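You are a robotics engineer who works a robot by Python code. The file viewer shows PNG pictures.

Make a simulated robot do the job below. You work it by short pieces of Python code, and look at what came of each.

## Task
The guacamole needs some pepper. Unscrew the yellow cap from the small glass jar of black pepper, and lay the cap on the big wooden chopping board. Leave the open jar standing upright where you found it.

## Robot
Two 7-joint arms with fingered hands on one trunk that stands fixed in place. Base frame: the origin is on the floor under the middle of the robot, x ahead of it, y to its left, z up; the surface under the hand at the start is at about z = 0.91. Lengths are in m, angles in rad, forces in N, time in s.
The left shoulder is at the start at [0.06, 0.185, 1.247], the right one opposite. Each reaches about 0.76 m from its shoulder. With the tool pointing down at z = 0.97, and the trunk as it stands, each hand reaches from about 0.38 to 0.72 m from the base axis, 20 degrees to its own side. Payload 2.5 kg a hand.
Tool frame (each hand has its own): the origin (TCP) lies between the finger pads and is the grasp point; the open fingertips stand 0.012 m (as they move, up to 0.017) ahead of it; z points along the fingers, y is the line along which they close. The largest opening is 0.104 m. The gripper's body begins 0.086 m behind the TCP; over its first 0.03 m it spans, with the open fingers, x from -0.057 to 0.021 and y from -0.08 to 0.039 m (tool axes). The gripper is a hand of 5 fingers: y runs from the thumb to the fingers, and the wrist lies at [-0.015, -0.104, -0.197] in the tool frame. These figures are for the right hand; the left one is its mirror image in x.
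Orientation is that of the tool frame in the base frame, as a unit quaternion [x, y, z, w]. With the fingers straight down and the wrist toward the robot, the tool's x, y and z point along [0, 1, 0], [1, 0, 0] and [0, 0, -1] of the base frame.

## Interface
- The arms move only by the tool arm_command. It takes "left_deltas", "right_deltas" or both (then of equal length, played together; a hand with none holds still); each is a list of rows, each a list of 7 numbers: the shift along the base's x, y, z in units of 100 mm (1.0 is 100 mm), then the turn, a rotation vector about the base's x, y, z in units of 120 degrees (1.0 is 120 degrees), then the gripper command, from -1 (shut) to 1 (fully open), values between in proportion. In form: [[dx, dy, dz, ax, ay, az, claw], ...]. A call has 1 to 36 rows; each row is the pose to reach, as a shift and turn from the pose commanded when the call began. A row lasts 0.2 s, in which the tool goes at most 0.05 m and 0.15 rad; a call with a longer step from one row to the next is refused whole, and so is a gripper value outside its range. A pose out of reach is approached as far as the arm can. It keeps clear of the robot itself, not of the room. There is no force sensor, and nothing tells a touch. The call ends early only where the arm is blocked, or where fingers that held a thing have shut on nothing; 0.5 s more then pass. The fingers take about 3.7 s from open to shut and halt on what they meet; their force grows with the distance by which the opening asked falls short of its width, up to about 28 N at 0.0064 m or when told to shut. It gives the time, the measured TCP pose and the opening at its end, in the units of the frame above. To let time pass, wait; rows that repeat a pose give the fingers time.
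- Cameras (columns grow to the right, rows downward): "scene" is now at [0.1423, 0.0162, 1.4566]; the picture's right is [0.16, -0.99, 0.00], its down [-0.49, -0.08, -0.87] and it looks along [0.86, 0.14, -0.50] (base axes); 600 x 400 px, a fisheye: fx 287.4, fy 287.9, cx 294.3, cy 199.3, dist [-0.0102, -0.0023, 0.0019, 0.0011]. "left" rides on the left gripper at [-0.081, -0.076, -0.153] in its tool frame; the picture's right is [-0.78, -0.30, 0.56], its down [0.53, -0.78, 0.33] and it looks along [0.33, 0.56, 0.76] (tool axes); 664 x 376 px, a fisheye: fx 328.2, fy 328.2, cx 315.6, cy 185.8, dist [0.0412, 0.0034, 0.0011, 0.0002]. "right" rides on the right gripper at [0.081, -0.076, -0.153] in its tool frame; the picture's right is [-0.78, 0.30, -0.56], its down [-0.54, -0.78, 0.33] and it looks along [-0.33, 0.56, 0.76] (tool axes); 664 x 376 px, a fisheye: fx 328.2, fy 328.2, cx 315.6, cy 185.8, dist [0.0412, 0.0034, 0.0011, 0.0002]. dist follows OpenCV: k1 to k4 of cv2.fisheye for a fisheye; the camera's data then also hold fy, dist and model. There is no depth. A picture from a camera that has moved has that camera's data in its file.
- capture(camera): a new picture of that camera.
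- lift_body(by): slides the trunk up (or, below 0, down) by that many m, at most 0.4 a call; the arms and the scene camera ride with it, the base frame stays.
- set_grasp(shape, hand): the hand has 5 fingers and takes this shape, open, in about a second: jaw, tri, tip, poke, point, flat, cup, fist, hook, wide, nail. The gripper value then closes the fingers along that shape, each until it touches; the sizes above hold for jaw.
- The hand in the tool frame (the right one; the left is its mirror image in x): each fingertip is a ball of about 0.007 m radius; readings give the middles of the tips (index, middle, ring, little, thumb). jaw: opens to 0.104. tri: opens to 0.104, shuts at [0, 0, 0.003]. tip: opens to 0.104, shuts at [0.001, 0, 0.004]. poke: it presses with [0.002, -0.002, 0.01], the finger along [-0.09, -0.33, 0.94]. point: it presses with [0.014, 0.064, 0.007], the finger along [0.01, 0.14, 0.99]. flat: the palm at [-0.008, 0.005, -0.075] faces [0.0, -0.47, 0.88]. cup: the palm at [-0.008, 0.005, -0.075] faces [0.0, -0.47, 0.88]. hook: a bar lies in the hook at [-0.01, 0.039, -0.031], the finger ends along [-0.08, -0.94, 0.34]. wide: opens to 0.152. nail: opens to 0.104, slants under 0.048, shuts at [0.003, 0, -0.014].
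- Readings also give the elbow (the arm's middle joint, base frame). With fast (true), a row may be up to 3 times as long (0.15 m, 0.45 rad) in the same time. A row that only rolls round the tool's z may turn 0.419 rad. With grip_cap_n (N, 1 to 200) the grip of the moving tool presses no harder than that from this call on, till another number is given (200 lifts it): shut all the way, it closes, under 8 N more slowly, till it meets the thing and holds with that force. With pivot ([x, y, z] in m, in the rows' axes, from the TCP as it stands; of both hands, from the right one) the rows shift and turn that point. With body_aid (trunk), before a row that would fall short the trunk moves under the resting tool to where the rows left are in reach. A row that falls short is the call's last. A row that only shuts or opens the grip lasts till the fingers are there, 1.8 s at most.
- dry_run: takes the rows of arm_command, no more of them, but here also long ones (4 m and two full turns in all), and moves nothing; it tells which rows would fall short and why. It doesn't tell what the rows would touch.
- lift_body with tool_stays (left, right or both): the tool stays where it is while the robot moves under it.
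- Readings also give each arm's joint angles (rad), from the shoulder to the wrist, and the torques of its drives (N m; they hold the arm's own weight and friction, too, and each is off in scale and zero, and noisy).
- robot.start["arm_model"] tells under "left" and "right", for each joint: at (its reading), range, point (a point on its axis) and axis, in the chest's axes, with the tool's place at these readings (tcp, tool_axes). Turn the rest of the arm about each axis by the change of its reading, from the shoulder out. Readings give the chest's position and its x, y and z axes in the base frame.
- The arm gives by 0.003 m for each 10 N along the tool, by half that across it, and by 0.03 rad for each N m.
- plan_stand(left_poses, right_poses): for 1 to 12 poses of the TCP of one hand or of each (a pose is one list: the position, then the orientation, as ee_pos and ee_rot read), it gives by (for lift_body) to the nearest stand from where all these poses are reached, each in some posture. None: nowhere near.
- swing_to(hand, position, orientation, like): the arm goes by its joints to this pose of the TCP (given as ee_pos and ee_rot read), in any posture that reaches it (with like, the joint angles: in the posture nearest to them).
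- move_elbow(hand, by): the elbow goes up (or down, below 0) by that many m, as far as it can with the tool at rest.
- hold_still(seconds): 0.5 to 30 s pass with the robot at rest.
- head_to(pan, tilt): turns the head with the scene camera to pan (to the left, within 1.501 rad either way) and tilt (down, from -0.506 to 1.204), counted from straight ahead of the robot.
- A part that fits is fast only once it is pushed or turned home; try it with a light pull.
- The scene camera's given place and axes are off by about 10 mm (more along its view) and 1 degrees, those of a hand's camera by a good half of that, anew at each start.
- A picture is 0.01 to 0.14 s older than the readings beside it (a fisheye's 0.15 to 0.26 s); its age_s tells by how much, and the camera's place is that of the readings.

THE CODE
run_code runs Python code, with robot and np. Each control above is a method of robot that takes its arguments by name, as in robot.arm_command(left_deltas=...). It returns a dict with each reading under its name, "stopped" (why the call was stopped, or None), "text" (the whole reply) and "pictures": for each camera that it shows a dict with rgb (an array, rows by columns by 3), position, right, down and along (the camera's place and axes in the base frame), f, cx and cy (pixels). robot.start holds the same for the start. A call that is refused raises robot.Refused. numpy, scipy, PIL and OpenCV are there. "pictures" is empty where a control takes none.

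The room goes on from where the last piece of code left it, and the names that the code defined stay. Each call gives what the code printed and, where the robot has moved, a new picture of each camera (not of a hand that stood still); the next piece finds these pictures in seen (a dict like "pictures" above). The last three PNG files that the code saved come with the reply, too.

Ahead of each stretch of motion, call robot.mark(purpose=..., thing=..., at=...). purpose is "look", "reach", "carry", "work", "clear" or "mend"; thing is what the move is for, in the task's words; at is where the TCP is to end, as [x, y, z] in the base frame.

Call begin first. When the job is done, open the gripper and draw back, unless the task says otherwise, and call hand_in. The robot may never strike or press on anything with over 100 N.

Request:
begin()

```text
The code runs in /workdir/runs/start0.
time: 0.0
left_ee_pos: [0.3195, 0.3459, 1.1637]
left_ee_rot: [0.707, 0.707, 0.0, 0.0]
left_gripper_width: 0.1039
left_shape: jaw
left_fingertips: [[-0.0062, 0.0585, 0.0022], [0.0113, 0.0593, 0.0044], [0.028, 0.0594, -0.0002], [0.0425, 0.0567, -0.0185], [-0.0002, -0.0588, 0.0029]]
left_joint angles: [0.051, 1.155, 0.808, 2.265, 1.407, -1.915, 0.394]
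left_joint torques: [3.03, 7.67, 3.14, -0.04, -0.32, 0.71, -0.01]
left_elbow: [0.0799, 0.4357, 1.156]
right_ee_pos: [0.5495, 0.0156, 1.2722]
right_ee_rot: [0.707, 0.707, 0.0, 0.0]
right_gripper_width: 0.1039
right_shape: jaw
right_fingertips: [[0.0059, 0.0582, 0.0032], [-0.0108, 0.0593, 0.0042], [-0.0277, 0.0585, 0.0001], [-0.0418, 0.0569, -0.0187], [0.0003, -0.0584, 0.0022]]
right_joint angles: [2.014, 0.099, -1.419, 1.023, -1.81, 1.576, -2.236]
right_joint torques: [11.67, 1.45, 4.22, -0.33, -0.89, -0.43, -0.01]
right_elbow: [0.3024, -0.1911, 1.368]
trunk travel left (down, up): [-0.642, 0.298]
chest position: [0.001, 0.0012, 1.2476]
chest axes: [[1.0, 0.0, 0.0], [0.0, 1.0, 0.0], [0.0, 0.0, 1.0]]
head pan, tilt: [0.157, 0.522]
at 0 s; pictures: scene, right, left
```

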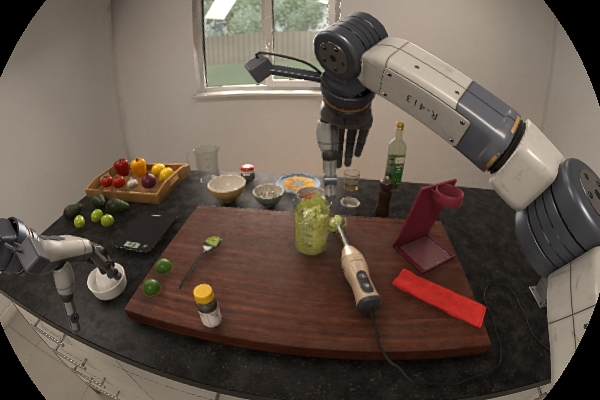

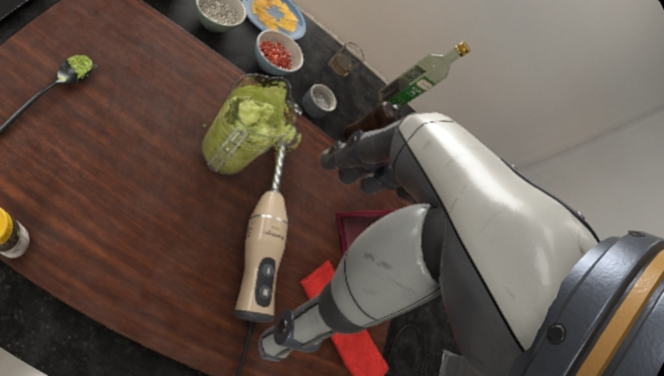

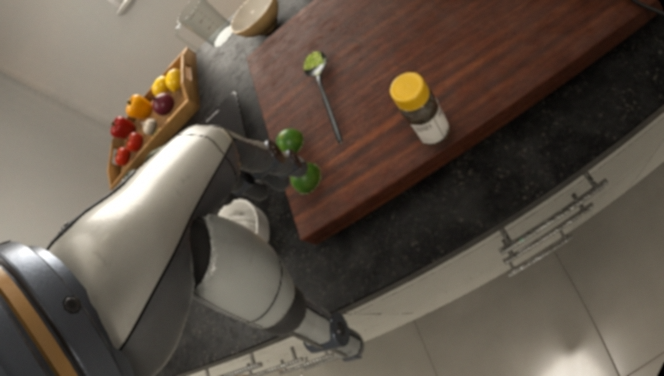

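```python
import cv2, json
from PIL import Image
from scipy.spatial.transform import Rotation as Rot
print(robot.start.keys())
print(json.dumps(robot.start['arm_model'],default=lambda o:np.asarray(o).tolist()))
P0=robot.start['pictures']
for k,p in P0.items():
    print(k,{a:b for a,b in p.items() if a!='rgb'})
def crop(p,box,s,name):
    im=Image.fromarray(p['rgb']).crop(box)
    im=im.resize((im.width*s,im.height*s),Image.BICUBIC); im.save(name)
crop(P0['scene'],(170,270,250,340),10,'a.png')
crop(P0['left'],(370,60,470,160),8,'b.png')
crop(P0['right'],(0,190,80,270),8,'c.png')
print([m for m in dir(robot) if not m.startswith('_')])
```

```text
dict_keys(['stopped', 'text', 'time', 'left_ee_pos', 'left_ee_rot', 'left_gripper_width', 'left_shape', 'left_fingertips', 'left_joint angles', 'left_joint torques', 'left_elbow', 'right_ee_pos', 'right_ee_rot', 'right_gripper_width', 'right_shape', 'right_fingertips', 'right_joint angles', 'right_joint torques', 'right_elbow', 'trunk travel left (down, up)', 'chest position', 'chest axes', 'head pan, tilt', 'pictures', 'arm_model'])
{"left": {"at": [0.05044, 1.15611, 0.80879, 2.26474, 1.40726, -1.91463, 0.39392], "range": [[-1.15192, 2.96706], [-0.40143, 2.56563], [-2.56563, 2.56563], [0.03491, 2.51327], [-2.86234, 2.86234], [-2.00713, 2.00713], [-3.00197, 3.00197]], "point": [[0.06, 0.1262, 0.0], [0.06, 0.185, 0.0], [0.0616, 0.2591, -0.0326], [0.0786, 0.4379, -0.0947], [0.1282, 0.4257, -0.0261], [0.2151, 0.3618, 0.1141], [0.2482, 0.3618, 0.0701]], "axis": [[0.0, -1.0, 0.0], [0.9987, 0.0, 0.0504], [-0.0203, -0.9153, 0.4023], [0.7544, -0.2781, -0.5946], [-0.4914, 0.3613, -0.7924], [-0.3066, -0.9234, -0.231], [-0.6018, 0.0, 0.7987]], "slides": [false, false, false, false, false, false, false], "tcp": [0.3195, 0.3468, -0.0832], "tool_axes":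 [[0.0, 1.0, 0.0], [1.0, 0.0, 0.0], [0.0, 0.0, -1.0]]}, "right": {"at": [2.01428, 0.10018, -1.41895, 1.02276, -1.80973, 1.57621, -2.23524], "range": [[-1.15192, 2.96706], [-0.40143, 2.56563], [-2.56563, 2.56563], [0.03491, 2.51327], [-2.86234, 2.86234], [-2.00713, 2.00713], [-3.00197, 3.00197]], "point": [[0.06, -0.1262, 0.0], [0.06, -0.185, 0.0], [0.1328, -0.1931, 0.0346], [0.3031, -0.1923, 0.1189], [0.3589, -0.1388, 0.1555], [0.4454, 0.0004, 0.2219], [0.4784, 0.0004, 0.178]], "axis": [[0.0, -1.0, 0.0], [0.4292, 0.0, -0.9032], [0.8987, -0.1, 0.427], [-0.4379, -0.1506, 0.8863], [0.4891, 0.7873, 0.3754], [-0.6293, 0.6165, -0.4732], [0.6013, 0.0005, -0.799]], "slides": [false, false, false, false, false, false, false], "tcp": [0.5497, 0.0155, 0.0246], "tool_axes": [[-0.0004, 1.0, 0.0003], [1.0, 0.0004, -0.0007], [-0.0007, 0.0003, -1.0]]}}
scene {'position': array([0.1423, 0.0162, 1.4566]), 'right': array([ 0.1563, -0.9877,  0.    ]), 'down': array([-0.4918, -0.0778, -0.8672]), 'along': array([ 0.8565,  0.1355, -0.498 ]), 'f': 287.4, 'cx': 294.3, 'cy': 199.3, 'fy': 287.9, 'dist': array([-0.0102, -0.0023,  0.0019,  0.0011]), 'model': 'fisheye', 'age_s': 0.192}
right {'position': array([0.4728, 0.0962, 1.4252]), 'right': array([ 0.2963, -0.7757,  0.5572]), 'down': array([-0.778 , -0.5344, -0.3302]), 'along': array([ 0.5539, -0.3357, -0.7619]), 'f': 328.2, 'cx': 315.6, 'cy': 185.8, 'fy': 328.2, 'dist': array([0.0412, 0.0034, 0.0011, 0.0002]), 'model': 'fisheye', 'age_s': 0.204}
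left {'position': array([0.2428, 0.2651, 1.3178]), 'right': array([-0.296 , -0.777 , -0.5556]), 'down': array([-0.7776,  0.5338, -0.3322]), 'along': array([ 0.5547,  0.3338, -0.7622]), 'f': 328.2, 'cx': 315.6, 'cy': 185.8, 'fy': 328.2, 'dist': array([0.0412, 0.0034, 0.0011, 0.0002]), 'model': 'fisheye', 'age_s': 0.182}
['Refused', 'start']
at 0 s; pictures: a.png, b.png, c.png
```

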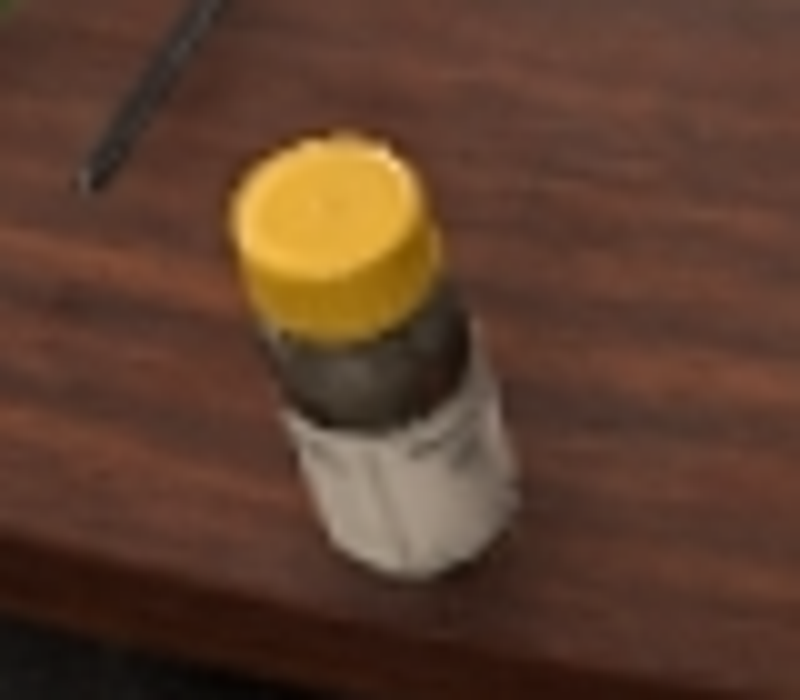

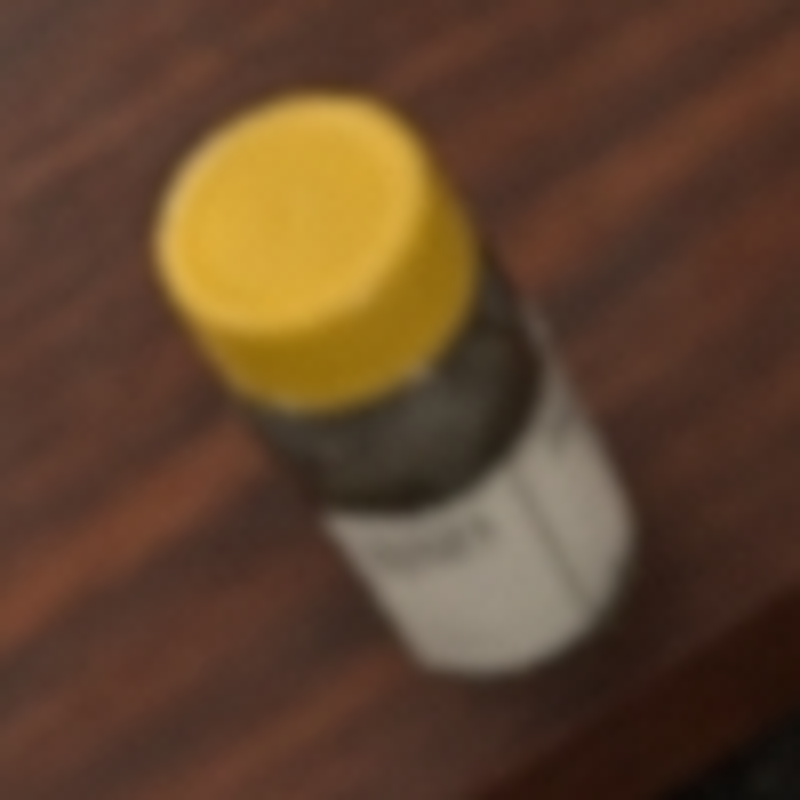

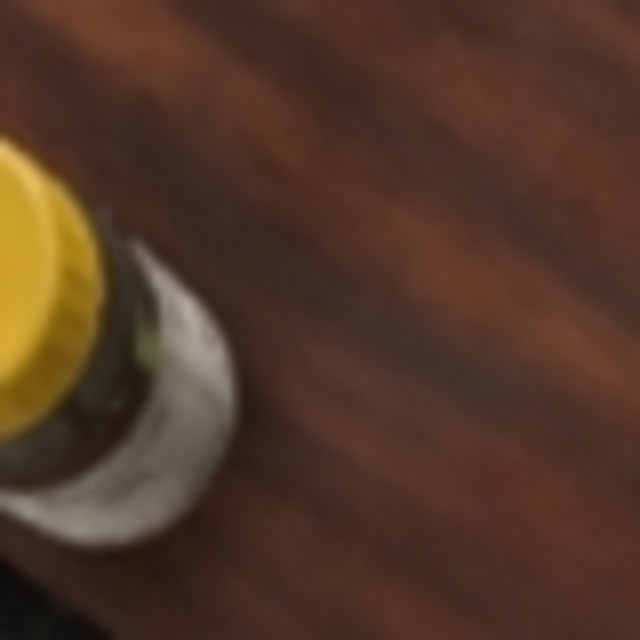

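```python
def Km(p): return np.array([[p['f'],0,p['cx']],[0,p['fy'],p['cy']],[0,0,1.]])
def Rc(p): return np.stack([p['right'],p['down'],p['along']],1)
def ray(p,u,v):
    n=cv2.fisheye.undistortPoints(np.array([[[u,v]]],float),Km(p),np.array(p['dist']))[0,0]
    d=Rc(p)@np.array([n[0],n[1],1]); return np.array(p['position']),d/np.linalg.norm(d)
def proj(p,X):
    X=np.atleast_2d(X); c=(X-p['position'])@Rc(p)
    r=np.hypot(c[:,0],c[:,1]); th=np.arctan2(r,c[:,2]); k=p['dist']
    td=th*(1+k[0]*th**2+k[1]*th**4+k[2]*th**6+k[3]*th**8)
    return np.stack([p['cx']+p['f']*td*c[:,0]/r,p['cy']+p['fy']*td*c[:,1]/r],1)
def tri(rs):
    A=0;b=0
    for o,d in rs:
        M=np.eye(3)-np.outer(d,d);A=A+M;b=b+M@o
    X=np.linalg.solve(A,b)
    return X,[round(float(np.linalg.norm(np.cross(X-o,d))),4) for o,d in rs]
def onz(p,u,v,z):
    o,d=ray(p,u,v); return o+d*(z-o[2])/d[2]
np.set_printoptions(precision=4,suppress=True,linewidth=160)
S,L,R=P0['scene'],P0['left'],P0['right']
print('cap top',tri([ray(S,170+32.8-.5,270+20.8-.5),ray(L,370+292/8-.5,60+213/8-.5)]))
print('spoon end',tri([ray(S,170+8.8-.5,270+18.8-.5),ray(L,339,140)]))
print('spoon bowl',tri([ray(S,212.5,241),ray(L,314,61),ray(R,80,66)]))
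print('lime',tri([ray(S,163,266),ray(L,290,140)]),tri([ray(S,151.5,287),ray(L,305,178)]))
for k in P0: 
    Image.fromarray(P0[k]['rgb']).resize((P0[k]['rgb'].shape[1]*3,P0[k]['rgb'].shape[0]*3),Image.BICUBIC).save(k+'.png')
```

```text
cap top (array([0.4683, 0.2451, 1.0555]), [0.0036, 0.0036])
spoon end (array([0.5322, 0.3572, 0.968 ]), [0.0063, 0.0063])
spoon bowl (array([0.736 , 0.3431, 0.9591]), [0.0083, 0.0063, 0.0063])
lime (array([0.5739, 0.4197, 0.9876]), [0.0048, 0.0048]) (array([0.5159, 0.429 , 0.9654]), [0.0045, 0.0045])
at 0 s; pictures: scene.png, right.png, left.png
```

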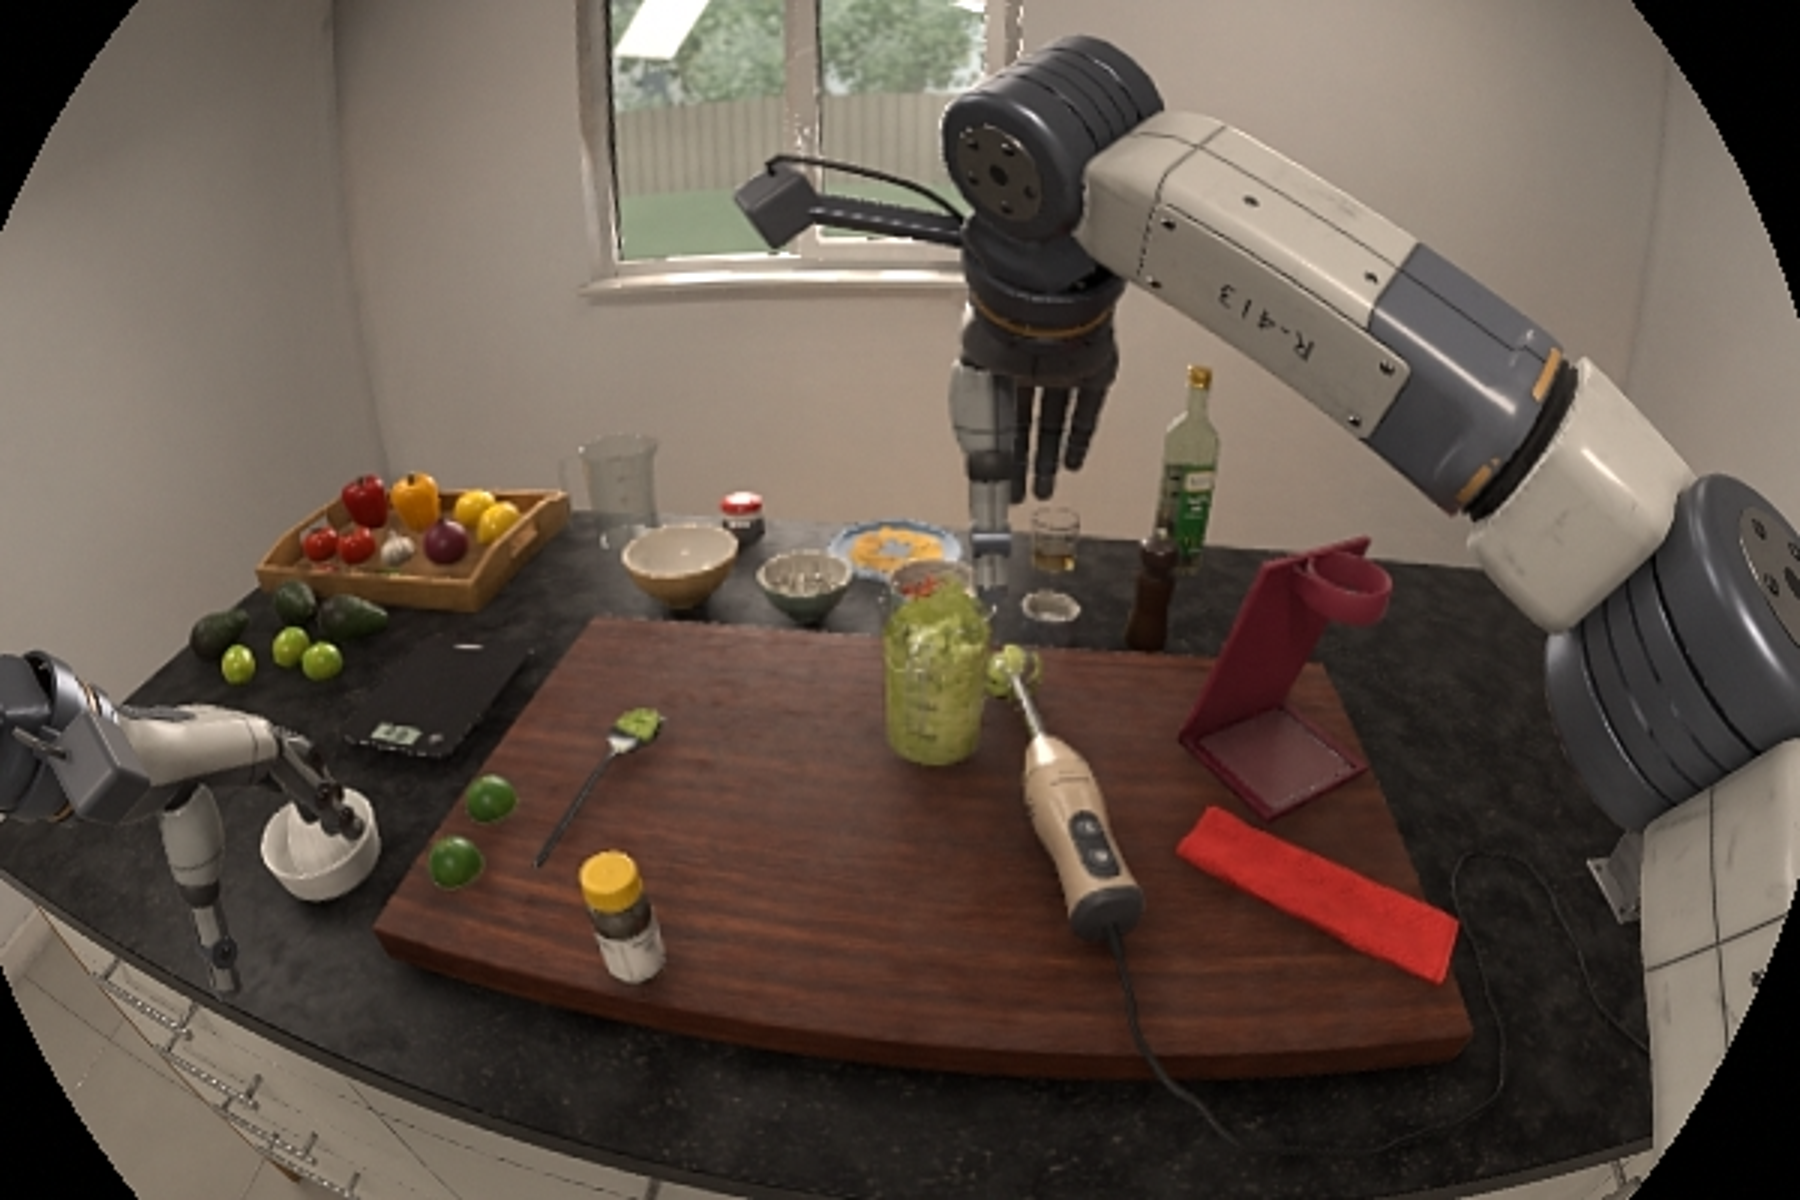

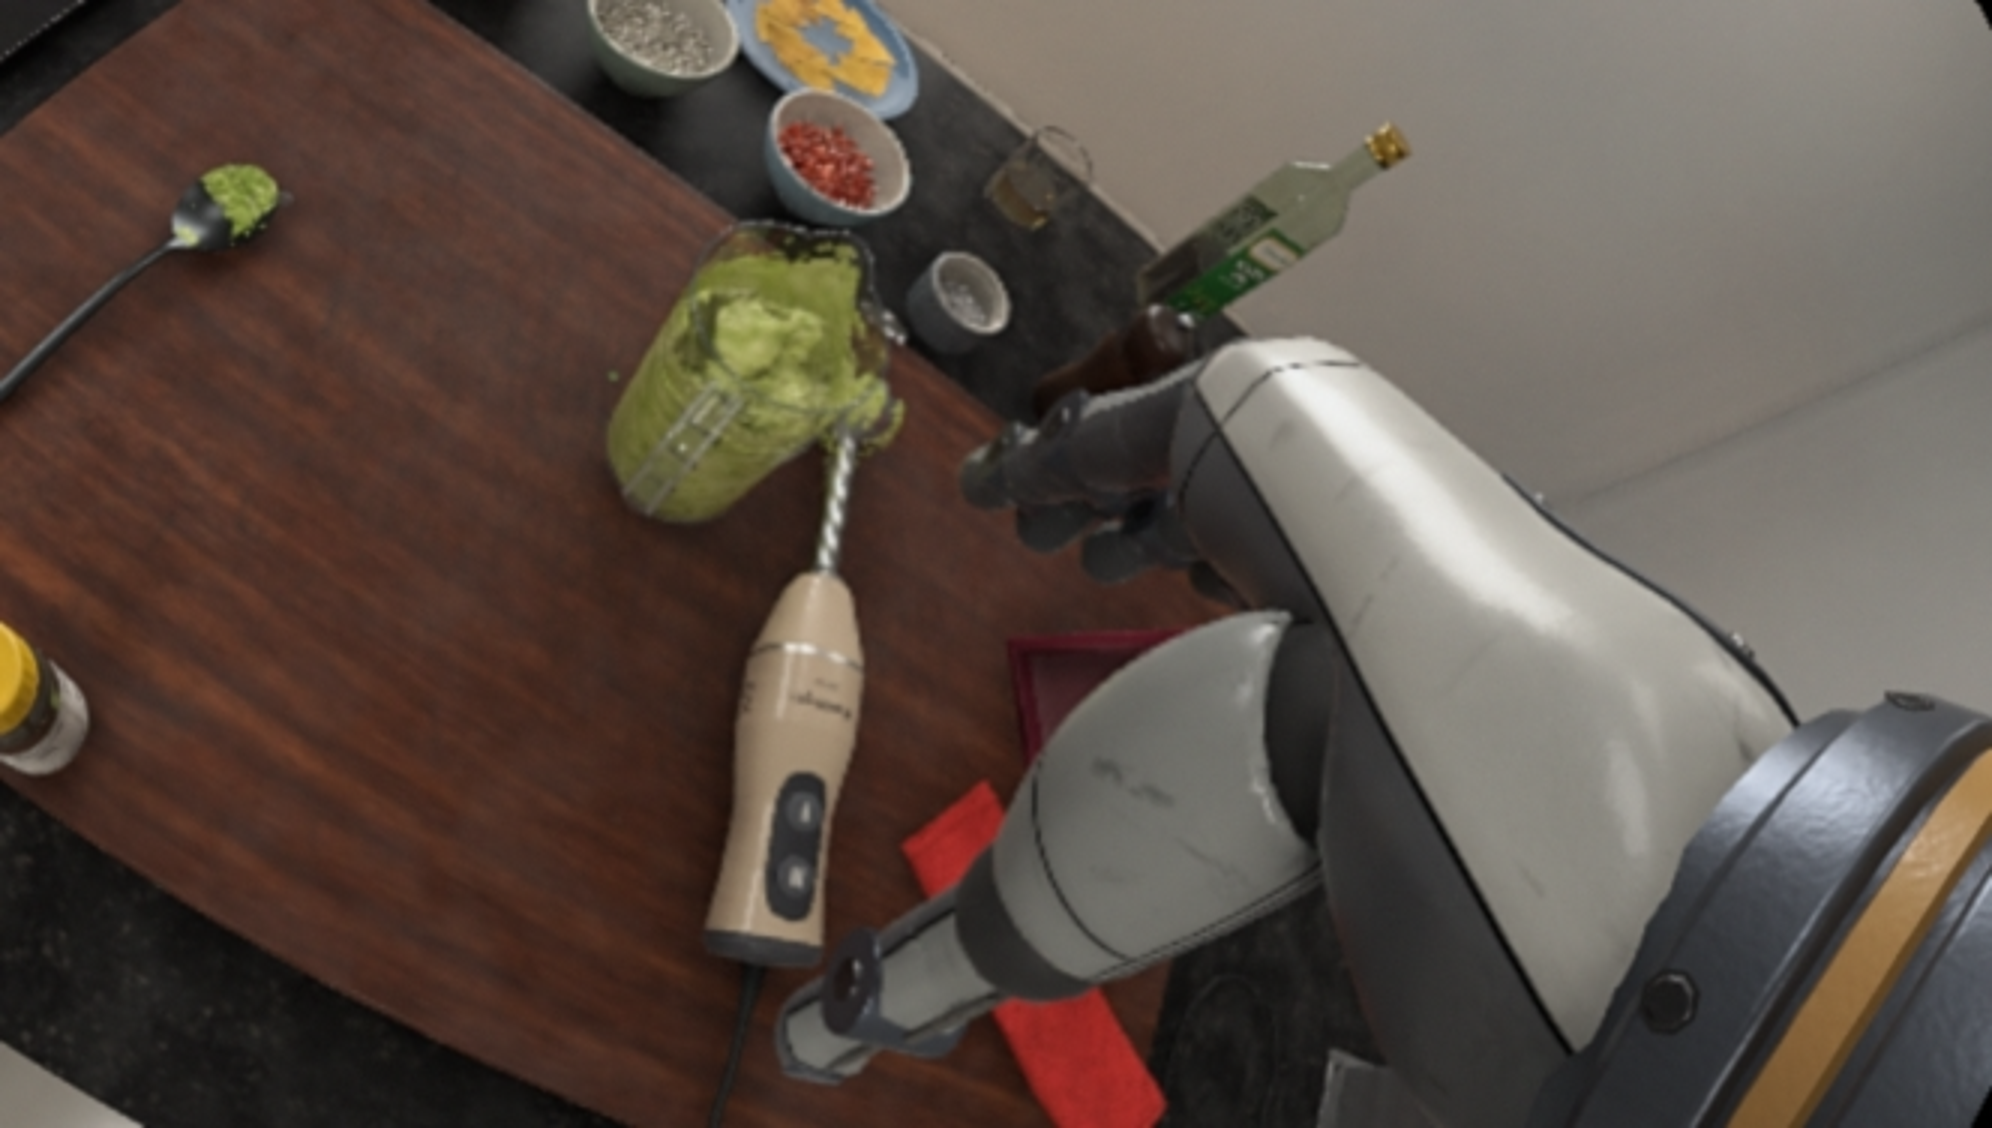

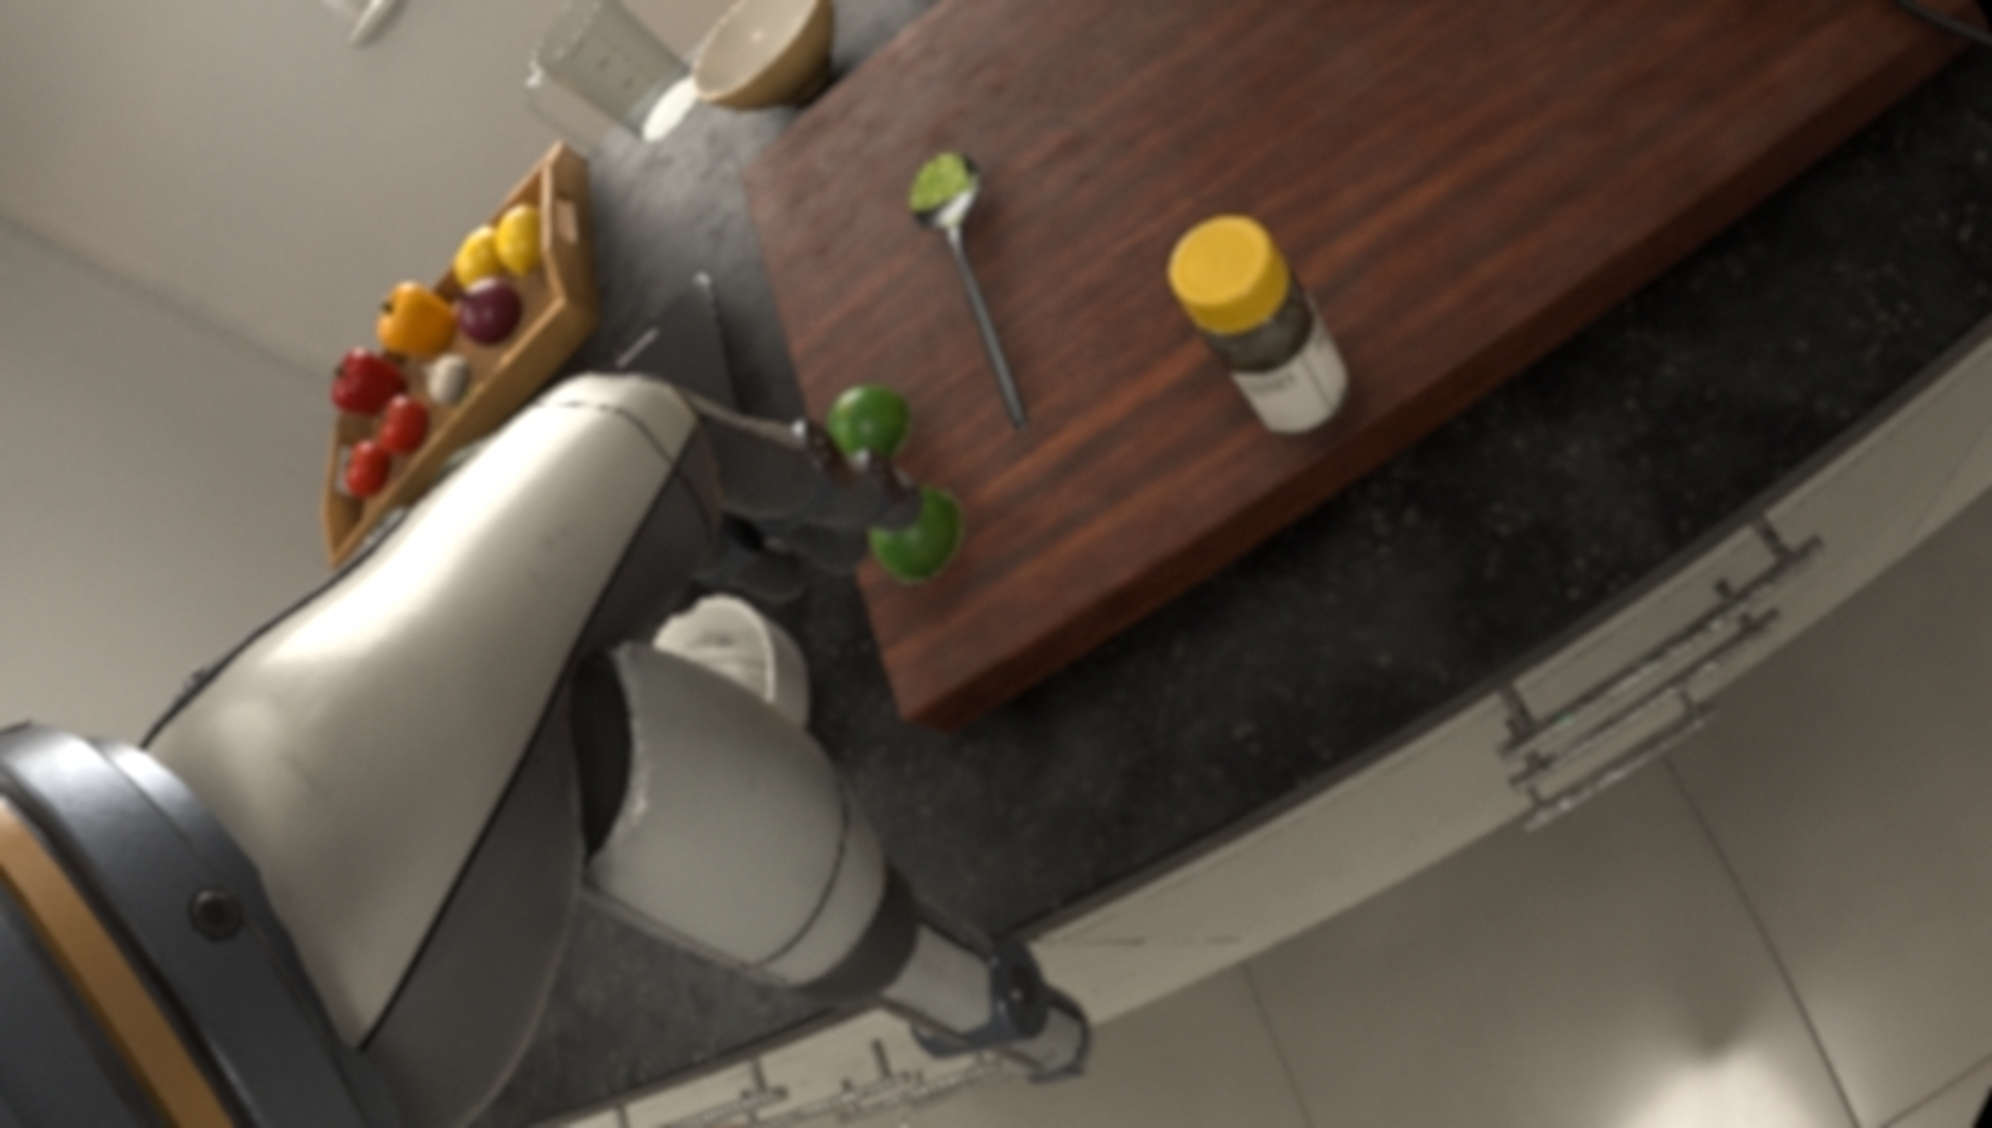

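```python
from scipy.optimize import least_squares
def up(u,v,s=3,o=(0,0)): return (o[0]+(u+.5)/s-.5,o[1]+(v+.5)/s-.5)
def adj(p,e):
    q=dict(p); R0=Rc(p); R1=R0@Rot.from_rotvec(e[3:6]).as_matrix()
    q['position']=np.array(p['position'])+R0@e[:3]; q['right'],q['down'],q['along']=R1.T; return q
obs={'cap':{'scene':up(328,208,10,(170,270)),'left':up(292,213,8,(370,60))},
 'spend':{'scene':up(88,190,10,(170,270)),'left':up(1021,428)},
 'guac':{'scene':up(638,722),'left':up(942,181),'right':up(241,195)},
 'neck':{'scene':up(612,754),'left':up(953,232),'right':up(174,244)},
 'cFL':{'scene':up(374,927),'left':up(903,718)},
 'cFLb':{'scene':up(386,953),'left':up(950,733)},
 'cBL':{'scene':up(595,617),'left':up(741,172)},
 'oilcap':{'scene':up(1200,378),'right':up(1387,146)},
 'b1':{'scene':up(1084,829),'right':up(803,810)},
 'b2':{'scene':up(1097,858),'right':up(794,877)},
 'cl1':{'scene':up(1211,807),'right':up(985,782)},
 'cl2':{'scene':up(1176,850),'right':up(902,846)},
 'onion':{'scene':up(446,541),'left':up(490,311)},
 'garlic':{'scene':up(397,549),'left':up(449,380)},
 'stand':{'scene':up(1180,739),'right':up(1008,641)},
 'salt':{'scene':up(1051,605),'right':up(969,293)},
}
names=list(obs); cams=['scene','left','right']
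X0=[tri([ray(P0[c],*uv) for c,uv in obs[n].items()])[0] for n in names]
def res(x):
    r=[];C={c:adj(P0[c],x[6*i:6*i+6]) for i,c in enumerate(cams)}
    for i,c in enumerate(cams):
        s=1 if c=='scene' else .55
        r+=list(x[6*i:6*i+3]/(np.array([.006,.006,.01])*s))+list(x[6*i+3:6*i+6]/(.012*s))
    for j,n in enumerate(names):
        for c,uv in obs[n].items(): r+=list((proj(C[c],x[18+3*j:21+3*j])[0]-uv)/.5)
    g=lambda n:x[18+3*names.index(n):21+3*names.index(n)]
    r.append((g('cFL')[2]-g('cBL')[2])/.001); r+=list((g('cFL')[:2]-g('cFLb')[:2])/.001); r.append((g('cFLb')[2]-.91)/.005)
    return np.array(r)
sol=least_squares(res,np.r_[np.zeros(18),np.ravel(X0)],loss='soft_l1')
print(sol.cost,sol.x[:18].reshape(3,6))
for j,n in enumerate(names): print(n,sol.x[18+3*j:21+3*j],X0[j])
E={c:sol.x[6*i:6*i+6] for i,c in enumerate(cams)}
C0={c:adj(P0[c],E[c]) for c in cams}
def circ(c,r,z,n=60):
    a=np.linspace(0,2*np.pi,n); return np.stack([c[0]+r*np.cos(a),c[1]+r*np.sin(a),np.full(n,z)],1)
def overlay(p,box,s,curves,name,pts=None):
    im=np.array(Image.fromarray(p['rgb']).crop(box).resize(((box[2]-box[0])*s,(box[3]-box[1])*s),Image.BICUBIC))
    for cu in curves:
        uv=(proj(p,cu)-box[:2]+.5)*s-.5
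        cv2.polylines(im,[np.round(uv).astype(np.int32)],False,(0,255,255),1)
    if pts is not None:
        for uv in (proj(p,pts)-box[:2]+.5)*s-.5: cv2.circle(im,tuple(int(round(t)) for t in uv),3,(255,0,255),-1)
    Image.fromarray(im).save(name)
J=sol.x[18:21]; zb=sol.x[18+3*names.index('cFL')+2]
cv=[circ(J,.02,J[2]),circ(J,.02,J[2]-.02),circ(J,.022,zb)]
overlay(C0['scene'],(170,270,250,340),10,cv,'a.png');overlay(C0['left'],(370,60,470,160),8,cv,'b.png');overlay(C0['right'],(0,190,80,270),8,cv,'c.png')
```

```text
11.078850538726979 [[ 0.0014 -0.0026  0.0015  0.0033  0.0092  0.013 ]
 [ 0.0005  0.0007  0.0026 -0.0038 -0.009  -0.003 ]
 [ 0.0001  0.0001 -0.0016 -0.0091  0.0026 -0.0011]]
cap [0.4825 0.2489 1.0446] [0.4684 0.2451 1.0553]
spend [0.5575 0.3714 0.9422] [0.5337 0.3593 0.963 ]
guac [0.7411 0.3436 0.9597] [0.7357 0.3428 0.962 ]
neck [0.6965 0.3524 0.9568] [0.6926 0.3523 0.9573]
cFL [0.4488 0.4823 0.9478] [0.4434 0.4786 0.9458]
cFLb [0.4487 0.4821 0.9104] [0.4328 0.4668 0.9284]
cBL [0.9432 0.4845 0.9479] [0.8615 0.4511 0.9887]
oilcap [ 1.2004 -0.2319  1.1995] [ 1.1693 -0.2113  1.2078]
b1 [ 0.6044 -0.0658  1.0108] [ 0.6103 -0.0638  1.0017]
b2 [ 0.5734 -0.0733  1.0125] [ 0.5789 -0.072   1.0033]
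cl1 [ 0.6879 -0.1862  0.9608] [ 0.6953 -0.1852  0.9532]
cl2 [ 0.6265 -0.1443  0.9686] [ 0.6337 -0.1446  0.9593]
onion [1.1138 0.828  0.9507] [0.96   0.7201 1.0146]
garlic [1.1066 0.9288 0.9364] [0.9322 0.7861 1.0127]
stand [ 0.7781 -0.1698  0.9634] [ 0.7858 -0.1674  0.9565]
salt [ 1.0025 -0.0504  0.9702] [ 1.0148 -0.0449  0.9614]
at 0 s; pictures: a.png, b.png, c.png
```

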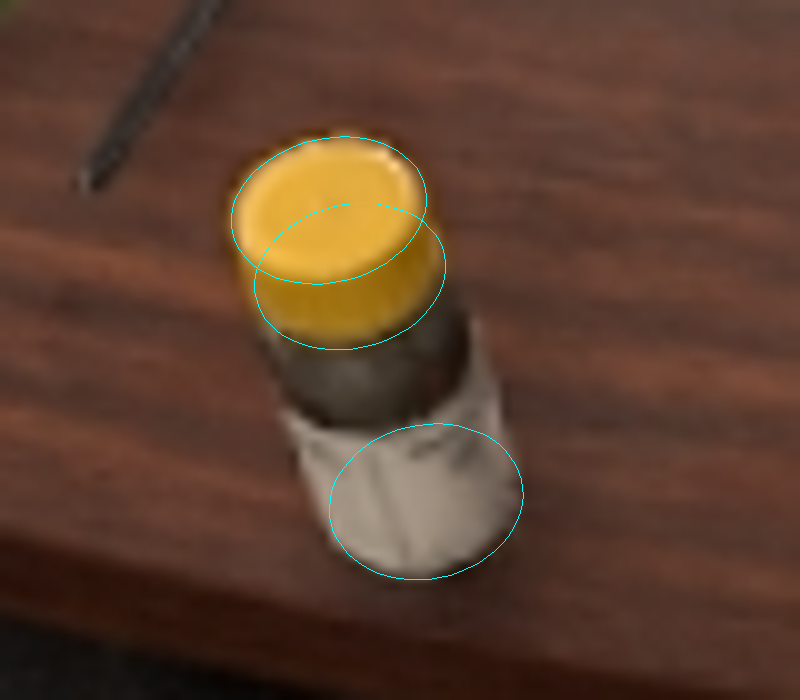

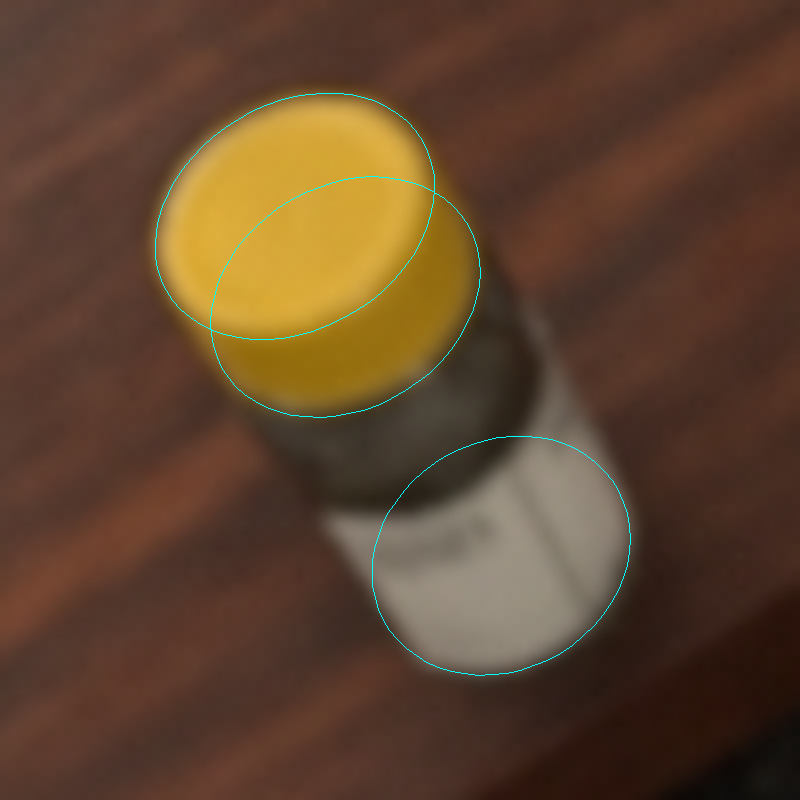

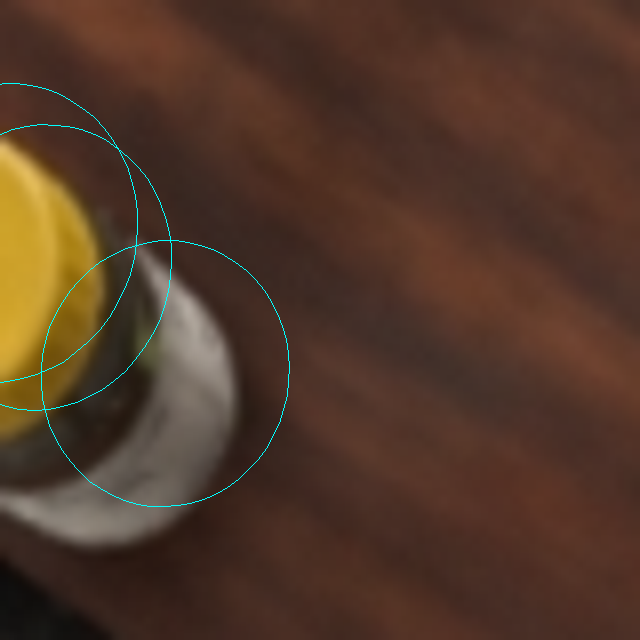

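```python
def cdist(p,c,r,z,uvs):
    # distance (px-ish) of pixels from horizontal circle
    out=[]
    uv=proj(p,circ(c,r,z,181))
    for q in uvs:
        a=uv[:-1];b=uv[1:];d=b-a
        t=np.clip(((q-a)*d).sum(1)/(d*d).sum(1),0,1); e=q-(a+t[:,None]*d); i=np.argmin((e*e).sum(1))
        out.append((d[i,0]*e[i,1]-d[i,1]*e[i,0])/np.linalg.norm(d[i]))
    return out
rim={'right':{'top':[up(u,v,8,(0,190)) for u,v in [(3,140),(45,195),(57,260),(40,335),(5,380)]],
  'low':[up(u,v,8,(0,190)) for u,v in [(85,215),(103,285),(85,365),(45,418),(5,440)]],
  'foot':[up(u,v,8,(0,190)) for u,v in [(238,400),(215,480),(160,535),(100,547)]]},
 'left':{'top':[up(u,v,8,(370,60)) for u,v in [(156,245),(195,148),(260,104),(330,92),(400,118),(260,333),(370,288)]],
  'low':[up(u,v,8,(370,60)) for u,v in [(477,270),(450,345),(390,393),(315,413),(260,402)]],
  'foot':[up(u,v,8,(370,60)) for u,v in [(634,545),(605,615),(550,662),(485,676),(435,668)]]},
 'scene':{'top':[up(u,v,10,(170,270)) for u,v in [(231,220),(260,163),(340,133),(405,157),(320,280)]],
  'low':[up(u,v,10,(170,270)) for u,v in [(442,260),(410,318),(340,343),(285,332)]],
  'foot':[up(u,v,10,(170,270)) for u,v in [(520,495),(480,555),(415,578),(360,563)]]}}
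def res2(x):
    r=list(res(x[:-3])); C={c:adj(P0[c],x[6*i:6*i+6]) for i,c in enumerate(cams)}
    J=x[18:21]; zb=x[18+3*names.index('cFL')+2]; rc,h,rj=x[-3:]
    for c in rim:
        r+=list(np.array(cdist(C[c],J,rc,J[2],np.array(rim[c]['top']))+cdist(C[c],J,rc,J[2]-h,np.array(rim[c]['low']))+cdist(C[c],J,rj,zb+.002,np.array(rim[c]['foot'])))/.6)
    r.append((x[18+3*names.index('spend')+2]-zb-.003)/.002)
    return np.array(r)
sol2=least_squares(res2,np.r_[sol.x,.02,.02,.022],loss='soft_l1',x_scale=.01)
print(sol2.cost,sol2.x[:18].reshape(3,6),sol2.x[-3:])
for j,n in enumerate(names): print(n,sol2.x[18+3*j:21+3*j])
E={c:sol2.x[6*i:6*i+6] for i,c in enumerate(cams)}
C0={c:adj(P0[c],E[c]) for c in cams}
J=sol2.x[18:21].copy(); zb=sol2.x[18+3*names.index('cFL')+2]
print('sd',np.sqrt(np.diag(np.linalg.inv(sol2.jac.T@sol2.jac)))[18:21])
for n,uv,z in [('FR',(1473,1035),zb),('beaker',(930,735),zb),('blend end',(1108,915),zb+.03),('lime',(456,862),zb+.015),('lime2',(490,799),zb+.015),('juicer',(320,840),.96),('edge',(800,1185),.91),('edge',(300,1030),.91)]:
    print(n,onz(C0['scene'],*up(*uv),z))
AM=robot.start['arm_model']
def fk(side,q,chest=np.array([0.001,0.0012,1.2476]),full=False):
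    m=AM[side]; Rm=np.eye(3); t=np.zeros(3); pts=[];axs=[]
    for i in range(7):
        a=np.array(m['axis'][i]);a=a/np.linalg.norm(a);p=np.array(m['point'][i])
        pts.append(Rm@p+t+chest);axs.append(Rm@a)
        th=q[i]-m['at'][i];K=np.array([[0,-a[2],a[1]],[a[2],0,-a[0]],[-a[1],a[0],0]])
        Ri=np.eye(3)+np.sin(th)*K+(1-np.cos(th))*K@K
        t=t+Rm@(p-Ri@p);Rm=Rm@Ri
    pos=Rm@np.array(m['tcp'])+t+chest; Rt=Rm@np.array(m['tool_axes']).T
    return (pos,Rt,np.array(pts),np.array(axs)) if full else (pos,Rt)
def ik(side,pos,Rt,q0,chest=np.array([0.001,0.0012,1.2476]),it=60,null=.05):
    q=np.array(q0,float);rg=np.array(AM[side]['range']);mid=rg.mean(1);hw=(rg[:,1]-rg[:,0])/2
    for k in range(it):
        p,Rr,pts,axs=fk(side,q,chest,True)
        e=np.r_[pos-p,.3*Rot.from_matrix(Rt@Rr.T).as_rotvec()]
        Jm=np.r_[np.cross(axs,p-pts).T,.3*axs.T]
        Ji=Jm.T@np.linalg.inv(Jm@Jm.T+1e-4*np.eye(6))
        dq=Ji@e+(np.eye(7)-Ji@Jm)@(-((q-mid)/hw)**5*(null if k<it-8 else 0))
        dq*=min(1,.3/(np.abs(dq).max()+1e-9))
        q=np.clip(q+dq,rg[:,0]+.02,rg[:,1]-.02)
    return q,np.linalg.norm(e),pts
for s in ('left','right'): print(fk(s,robot.start[s+'_joint angles']))
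```

```text
20.971020514534807 [[-0.0002 -0.0044 -0.0034 -0.0003  0.0125  0.0176]
 [ 0.0001  0.0015  0.0012 -0.0046 -0.009   0.0002]
 [ 0.0003  0.0003  0.0056 -0.0002  0.0024 -0.0014]] [0.0193 0.0208 0.022 ]
cap [0.4784 0.2494 1.0489]
spend [0.549  0.3691 0.9511]
guac [0.7482 0.3454 0.9538]
neck [0.7037 0.3543 0.9501]
cFL [0.4472 0.4829 0.9492]
cFLb [0.4471 0.4828 0.9118]
cBL [0.9402 0.4833 0.9492]
oilcap [ 1.2498 -0.2489  1.1852]
b1 [ 0.6147 -0.0698  0.9973]
b2 [ 0.583  -0.0776  0.9988]
cl1 [ 0.703  -0.1949  0.9422]
cl2 [ 0.6389 -0.1513  0.9513]
onion [1.1214 0.8326 0.9478]
garlic [1.1158 0.9356 0.9328]
stand [ 0.7962 -0.1781  0.9449]
salt [ 1.0309 -0.0548  0.9505]
sd [0.0037 0.0032 0.0041]
FR [ 0.4427 -0.3734  0.9492]
beaker [0.7753 0.0647 0.9492]
blend end [ 0.5439 -0.0855  0.9792]
lime [0.5243 0.431  0.9642]
lime2 [0.6032 0.4384 0.9642]
juicer [0.5119 0.5868 0.96  ]
edge [0.3427 0.1033 0.91  ]
edge [0.3478 0.5237 0.91  ]
(array([0.3205, 0.3478, 1.1642]), array([[ 0.0002,  1.    , -0.0003],
       [ 1.    , -0.0002, -0.0007],
       [-0.0007, -0.0003, -1.    ]]))
(array([0.5505, 0.0172, 1.272 ]), array([[-0.0023,  1.    , -0.0006],
       [ 1.    ,  0.0023, -0.0008],
       [-0.0008, -0.0006, -1.    ]]))
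at 0 s; pictures: none, as the robot has not moved
```

```python
RD=np.array([[0,1,0],[1,0,0],[0,0,-1.]]).T
def Rz(d): return Rot.from_euler('z',d,degrees=True).as_matrix()
def Rtop(psi): return Rz(psi)@RD
def Rside(phi,pitch):
    B=np.array([[0,0,1],[0,-1,0],[1,0,0.]]).T
    return Rz(phi)@Rot.from_euler('y',pitch,degrees=True).as_matrix()@B
cur={s:(np.array(robot.start[s+'_ee_pos']),Rot.from_quat(robot.start[s+'_ee_rot']).as_matrix()) for s in ('left','right')}
def rows(side,poses):
    p0,R0=cur[side]
    return [list(map(float,np.r_[(p-p0)*10,Rot.from_matrix(Rm@R0.T).as_rotvec()/np.radians(120),g])) for p,Rm,g in poses]
T=np.array([J[0],J[1],1.042])
for dz in (0,.1,.2):
  print('dz',dz)
  ch=np.array([0.001,0.0012,1.2476+dz])
  for sg in (1,-1):
    q=robot.start['left_joint angles']
    for psi in range(0,241,15):
        q,e,pts=ik('left',T,Rtop(sg*psi),q,ch)
        if psi%30==0 or e>.002: print(sg*psi,q.round(2),round(e,4),pts[3].round(2))
        if e>.002:break
for sg in (1,-1):
    r=robot.dry_run(left_deltas=rows('left',[(T,Rtop(sg*a),1) for a in range(0,241,10)]))
    print(r['text'])
```

```text
dz 0
0 [ 0.77  1.02 -0.6   1.99  0.89 -1.43  0.67] 0.0 [0.18 0.41 1.15]
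30 [ 1.09  0.98 -1.01  2.    0.74 -1.69  1.33] 0.0 [0.21 0.4  1.18]
60 [ 1.52  0.84 -1.54  1.84  0.95 -1.85  1.96] 0.0 [0.26 0.37 1.24]
90 [ 1.79  0.63 -1.93  1.56  1.35 -1.86  2.44] 0.0 [0.29 0.33 1.29]
120 [ 1.83  0.45 -2.08  1.22  1.69 -1.89  2.74] 0.0 [0.31 0.29 1.3 ]
150 [ 1.77  0.35 -2.14  0.84  1.96 -1.98  2.98] 0.002 [0.32 0.26 1.29]
0 [ 0.77  1.02 -0.6   1.99  0.89 -1.43  0.67] 0.0 [0.18 0.41 1.15]
-30 [ 0.84  1.12 -0.68  1.81  1.33 -1.2  -0.  ] 0.0 [0.17 0.42 1.17]
-60 [ 0.98  1.03 -0.75  1.52  1.67 -1.34 -0.71] 0.0 [0.19 0.41 1.18]
-90 [ 1.22  0.88 -0.97  1.17  1.87 -1.62 -1.3 ] 0.0 [0.24 0.38 1.19]
-120 [ 1.45  0.67 -1.3   0.79  1.98 -1.88 -1.87] 0.0 [0.28 0.34 1.23]
-150 [ 1.61  0.41 -1.81  0.45  2.15 -1.99 -2.51] 0.0229 [0.32 0.28 1.25]
dz 0.1
0 [ 0.41  0.87 -0.46  1.9   0.63 -1.26  0.58] 0.0 [0.15 0.39 1.19]
30 [ 0.55  0.77 -0.64  1.91  0.35 -1.59  1.16] 0.0 [0.18 0.37 1.18]
60 [ 0.75  0.65 -0.85  1.76  0.31 -1.91  1.65] 0.0 [0.22 0.34 1.19]
90 [ 1.23  0.62 -1.45  1.48  0.87 -1.95  2.37] 0.0 [0.28 0.33 1.27]
120 [ 1.44  0.46 -1.77  1.12  1.34 -1.89  2.75] 0.0 [0.31 0.29 1.31]
150 [ 1.45  0.32 -1.85  0.7   1.64 -1.92  2.98] 0.0 [0.32 0.25 1.31]
165 [ 1.42  0.25 -1.84  0.43  1.73 -1.95  2.98] 0.0219 [0.32 0.23 1.3 ]
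0 [ 0.41  0.87 -0.46  1.9   0.63 -1.26  0.58] 0.0 [0.15 0.39 1.19]
-30 [ 0.52  1.   -0.56  1.73  1.15 -1.04 -0.11] 0.0 [0.15 0.41 1.22]
-60 [ 0.7   0.93 -0.64  1.44  1.55 -1.21 -0.86] 0.0 [0.18 0.4  1.23]
-90 [ 0.96  0.79 -0.83  1.07  1.72 -1.52 -1.46] 0.0 [0.23 0.37 1.24]
-120 [ 1.22  0.58 -1.14  0.64  1.78 -1.78 -2.05] 0.0 [0.29 0.32 1.27]
-150 [ 1.34  0.3  -1.3   0.24  1.61 -1.97 -2.66] 0.0046 [0.32 0.23 1.3 ]
dz 0.2
0 [ 0.21  0.63 -0.35  1.68  0.43 -1.05  0.4 ] 0.0 [0.12 0.34 1.23]
30 [ 0.23  0.43 -0.34  1.69 -0.01 -1.34  0.9 ] 0.0 [0.13 0.29 1.21]
60 [ 0.32  0.18 -0.27  1.53 -0.36 -1.6   1.23] 0.0 [0.16 0.23 1.2 ]
90 [ 0.49 -0.06 -0.07  1.24 -0.68 -1.75  1.55] 0.0 [0.2  0.17 1.22]
120 [ 0.76 -0.18  0.24  0.81 -0.88 -1.82  1.98] 0.0 [0.26 0.14 1.27]
150 [ 1.16 -0.02  0.64  0.05 -0.94 -1.76  2.64] 0.0124 [0.3  0.17 1.32]
0 [ 0.21  0.63 -0.35  1.68  0.43 -1.05  0.4 ] 0.0 [0.12 0.34 1.23]
-30 [ 0.35  0.81 -0.51  1.5   1.05 -0.87 -0.3 ] 0.0 [0.14 0.37 1.27]
-60 [ 0.55  0.75 -0.58  1.19  1.47 -1.1  -1.1 ] 0.0 [0.18 0.36 1.28]
-90 [ 0.84  0.6  -0.73  0.74  1.57 -1.43 -1.73] 0.0 [0.24 0.33 1.3 ]
-120 [ 1.05  0.41 -0.87  0.35  1.46 -1.69 -2.28] 0.0138 [0.31 0.25 1.35]
left hand would fall short: row 18, 19, 20, 21 (row 18: joint 3, 7 at its end (1 is at the shoulder); short by 0.002 m and 0.087 rad; another posture of the arm reaches the last pose; with body_aid the robot looks for a place from which the rows are in reach)
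left fingertips at the last pose, as now bent (base frame): [[0.444, 0.203, 1.039], [0.458, 0.194, 1.038], [0.473, 0.184, 1.042], [0.487, 0.179, 1.061], [0.508, 0.301, 1.04]]
left hand would fall short: row 20 (row 20: joint 3, 6 at its end (1 is at the shoulder); short by 0.002 m and 5.917 rad; another posture of the arm reaches the last pose; with body_aid the robot looks for a place from which the rows are in reach)
left fingertips at the last pose, as now bent (base frame): [[0.455, 0.304, 1.039], [0.439, 0.296, 1.038], [0.424, 0.288, 1.042], [0.413, 0.278, 1.061], [0.508, 0.199, 1.04]]
at 0 s; pictures: scene
```

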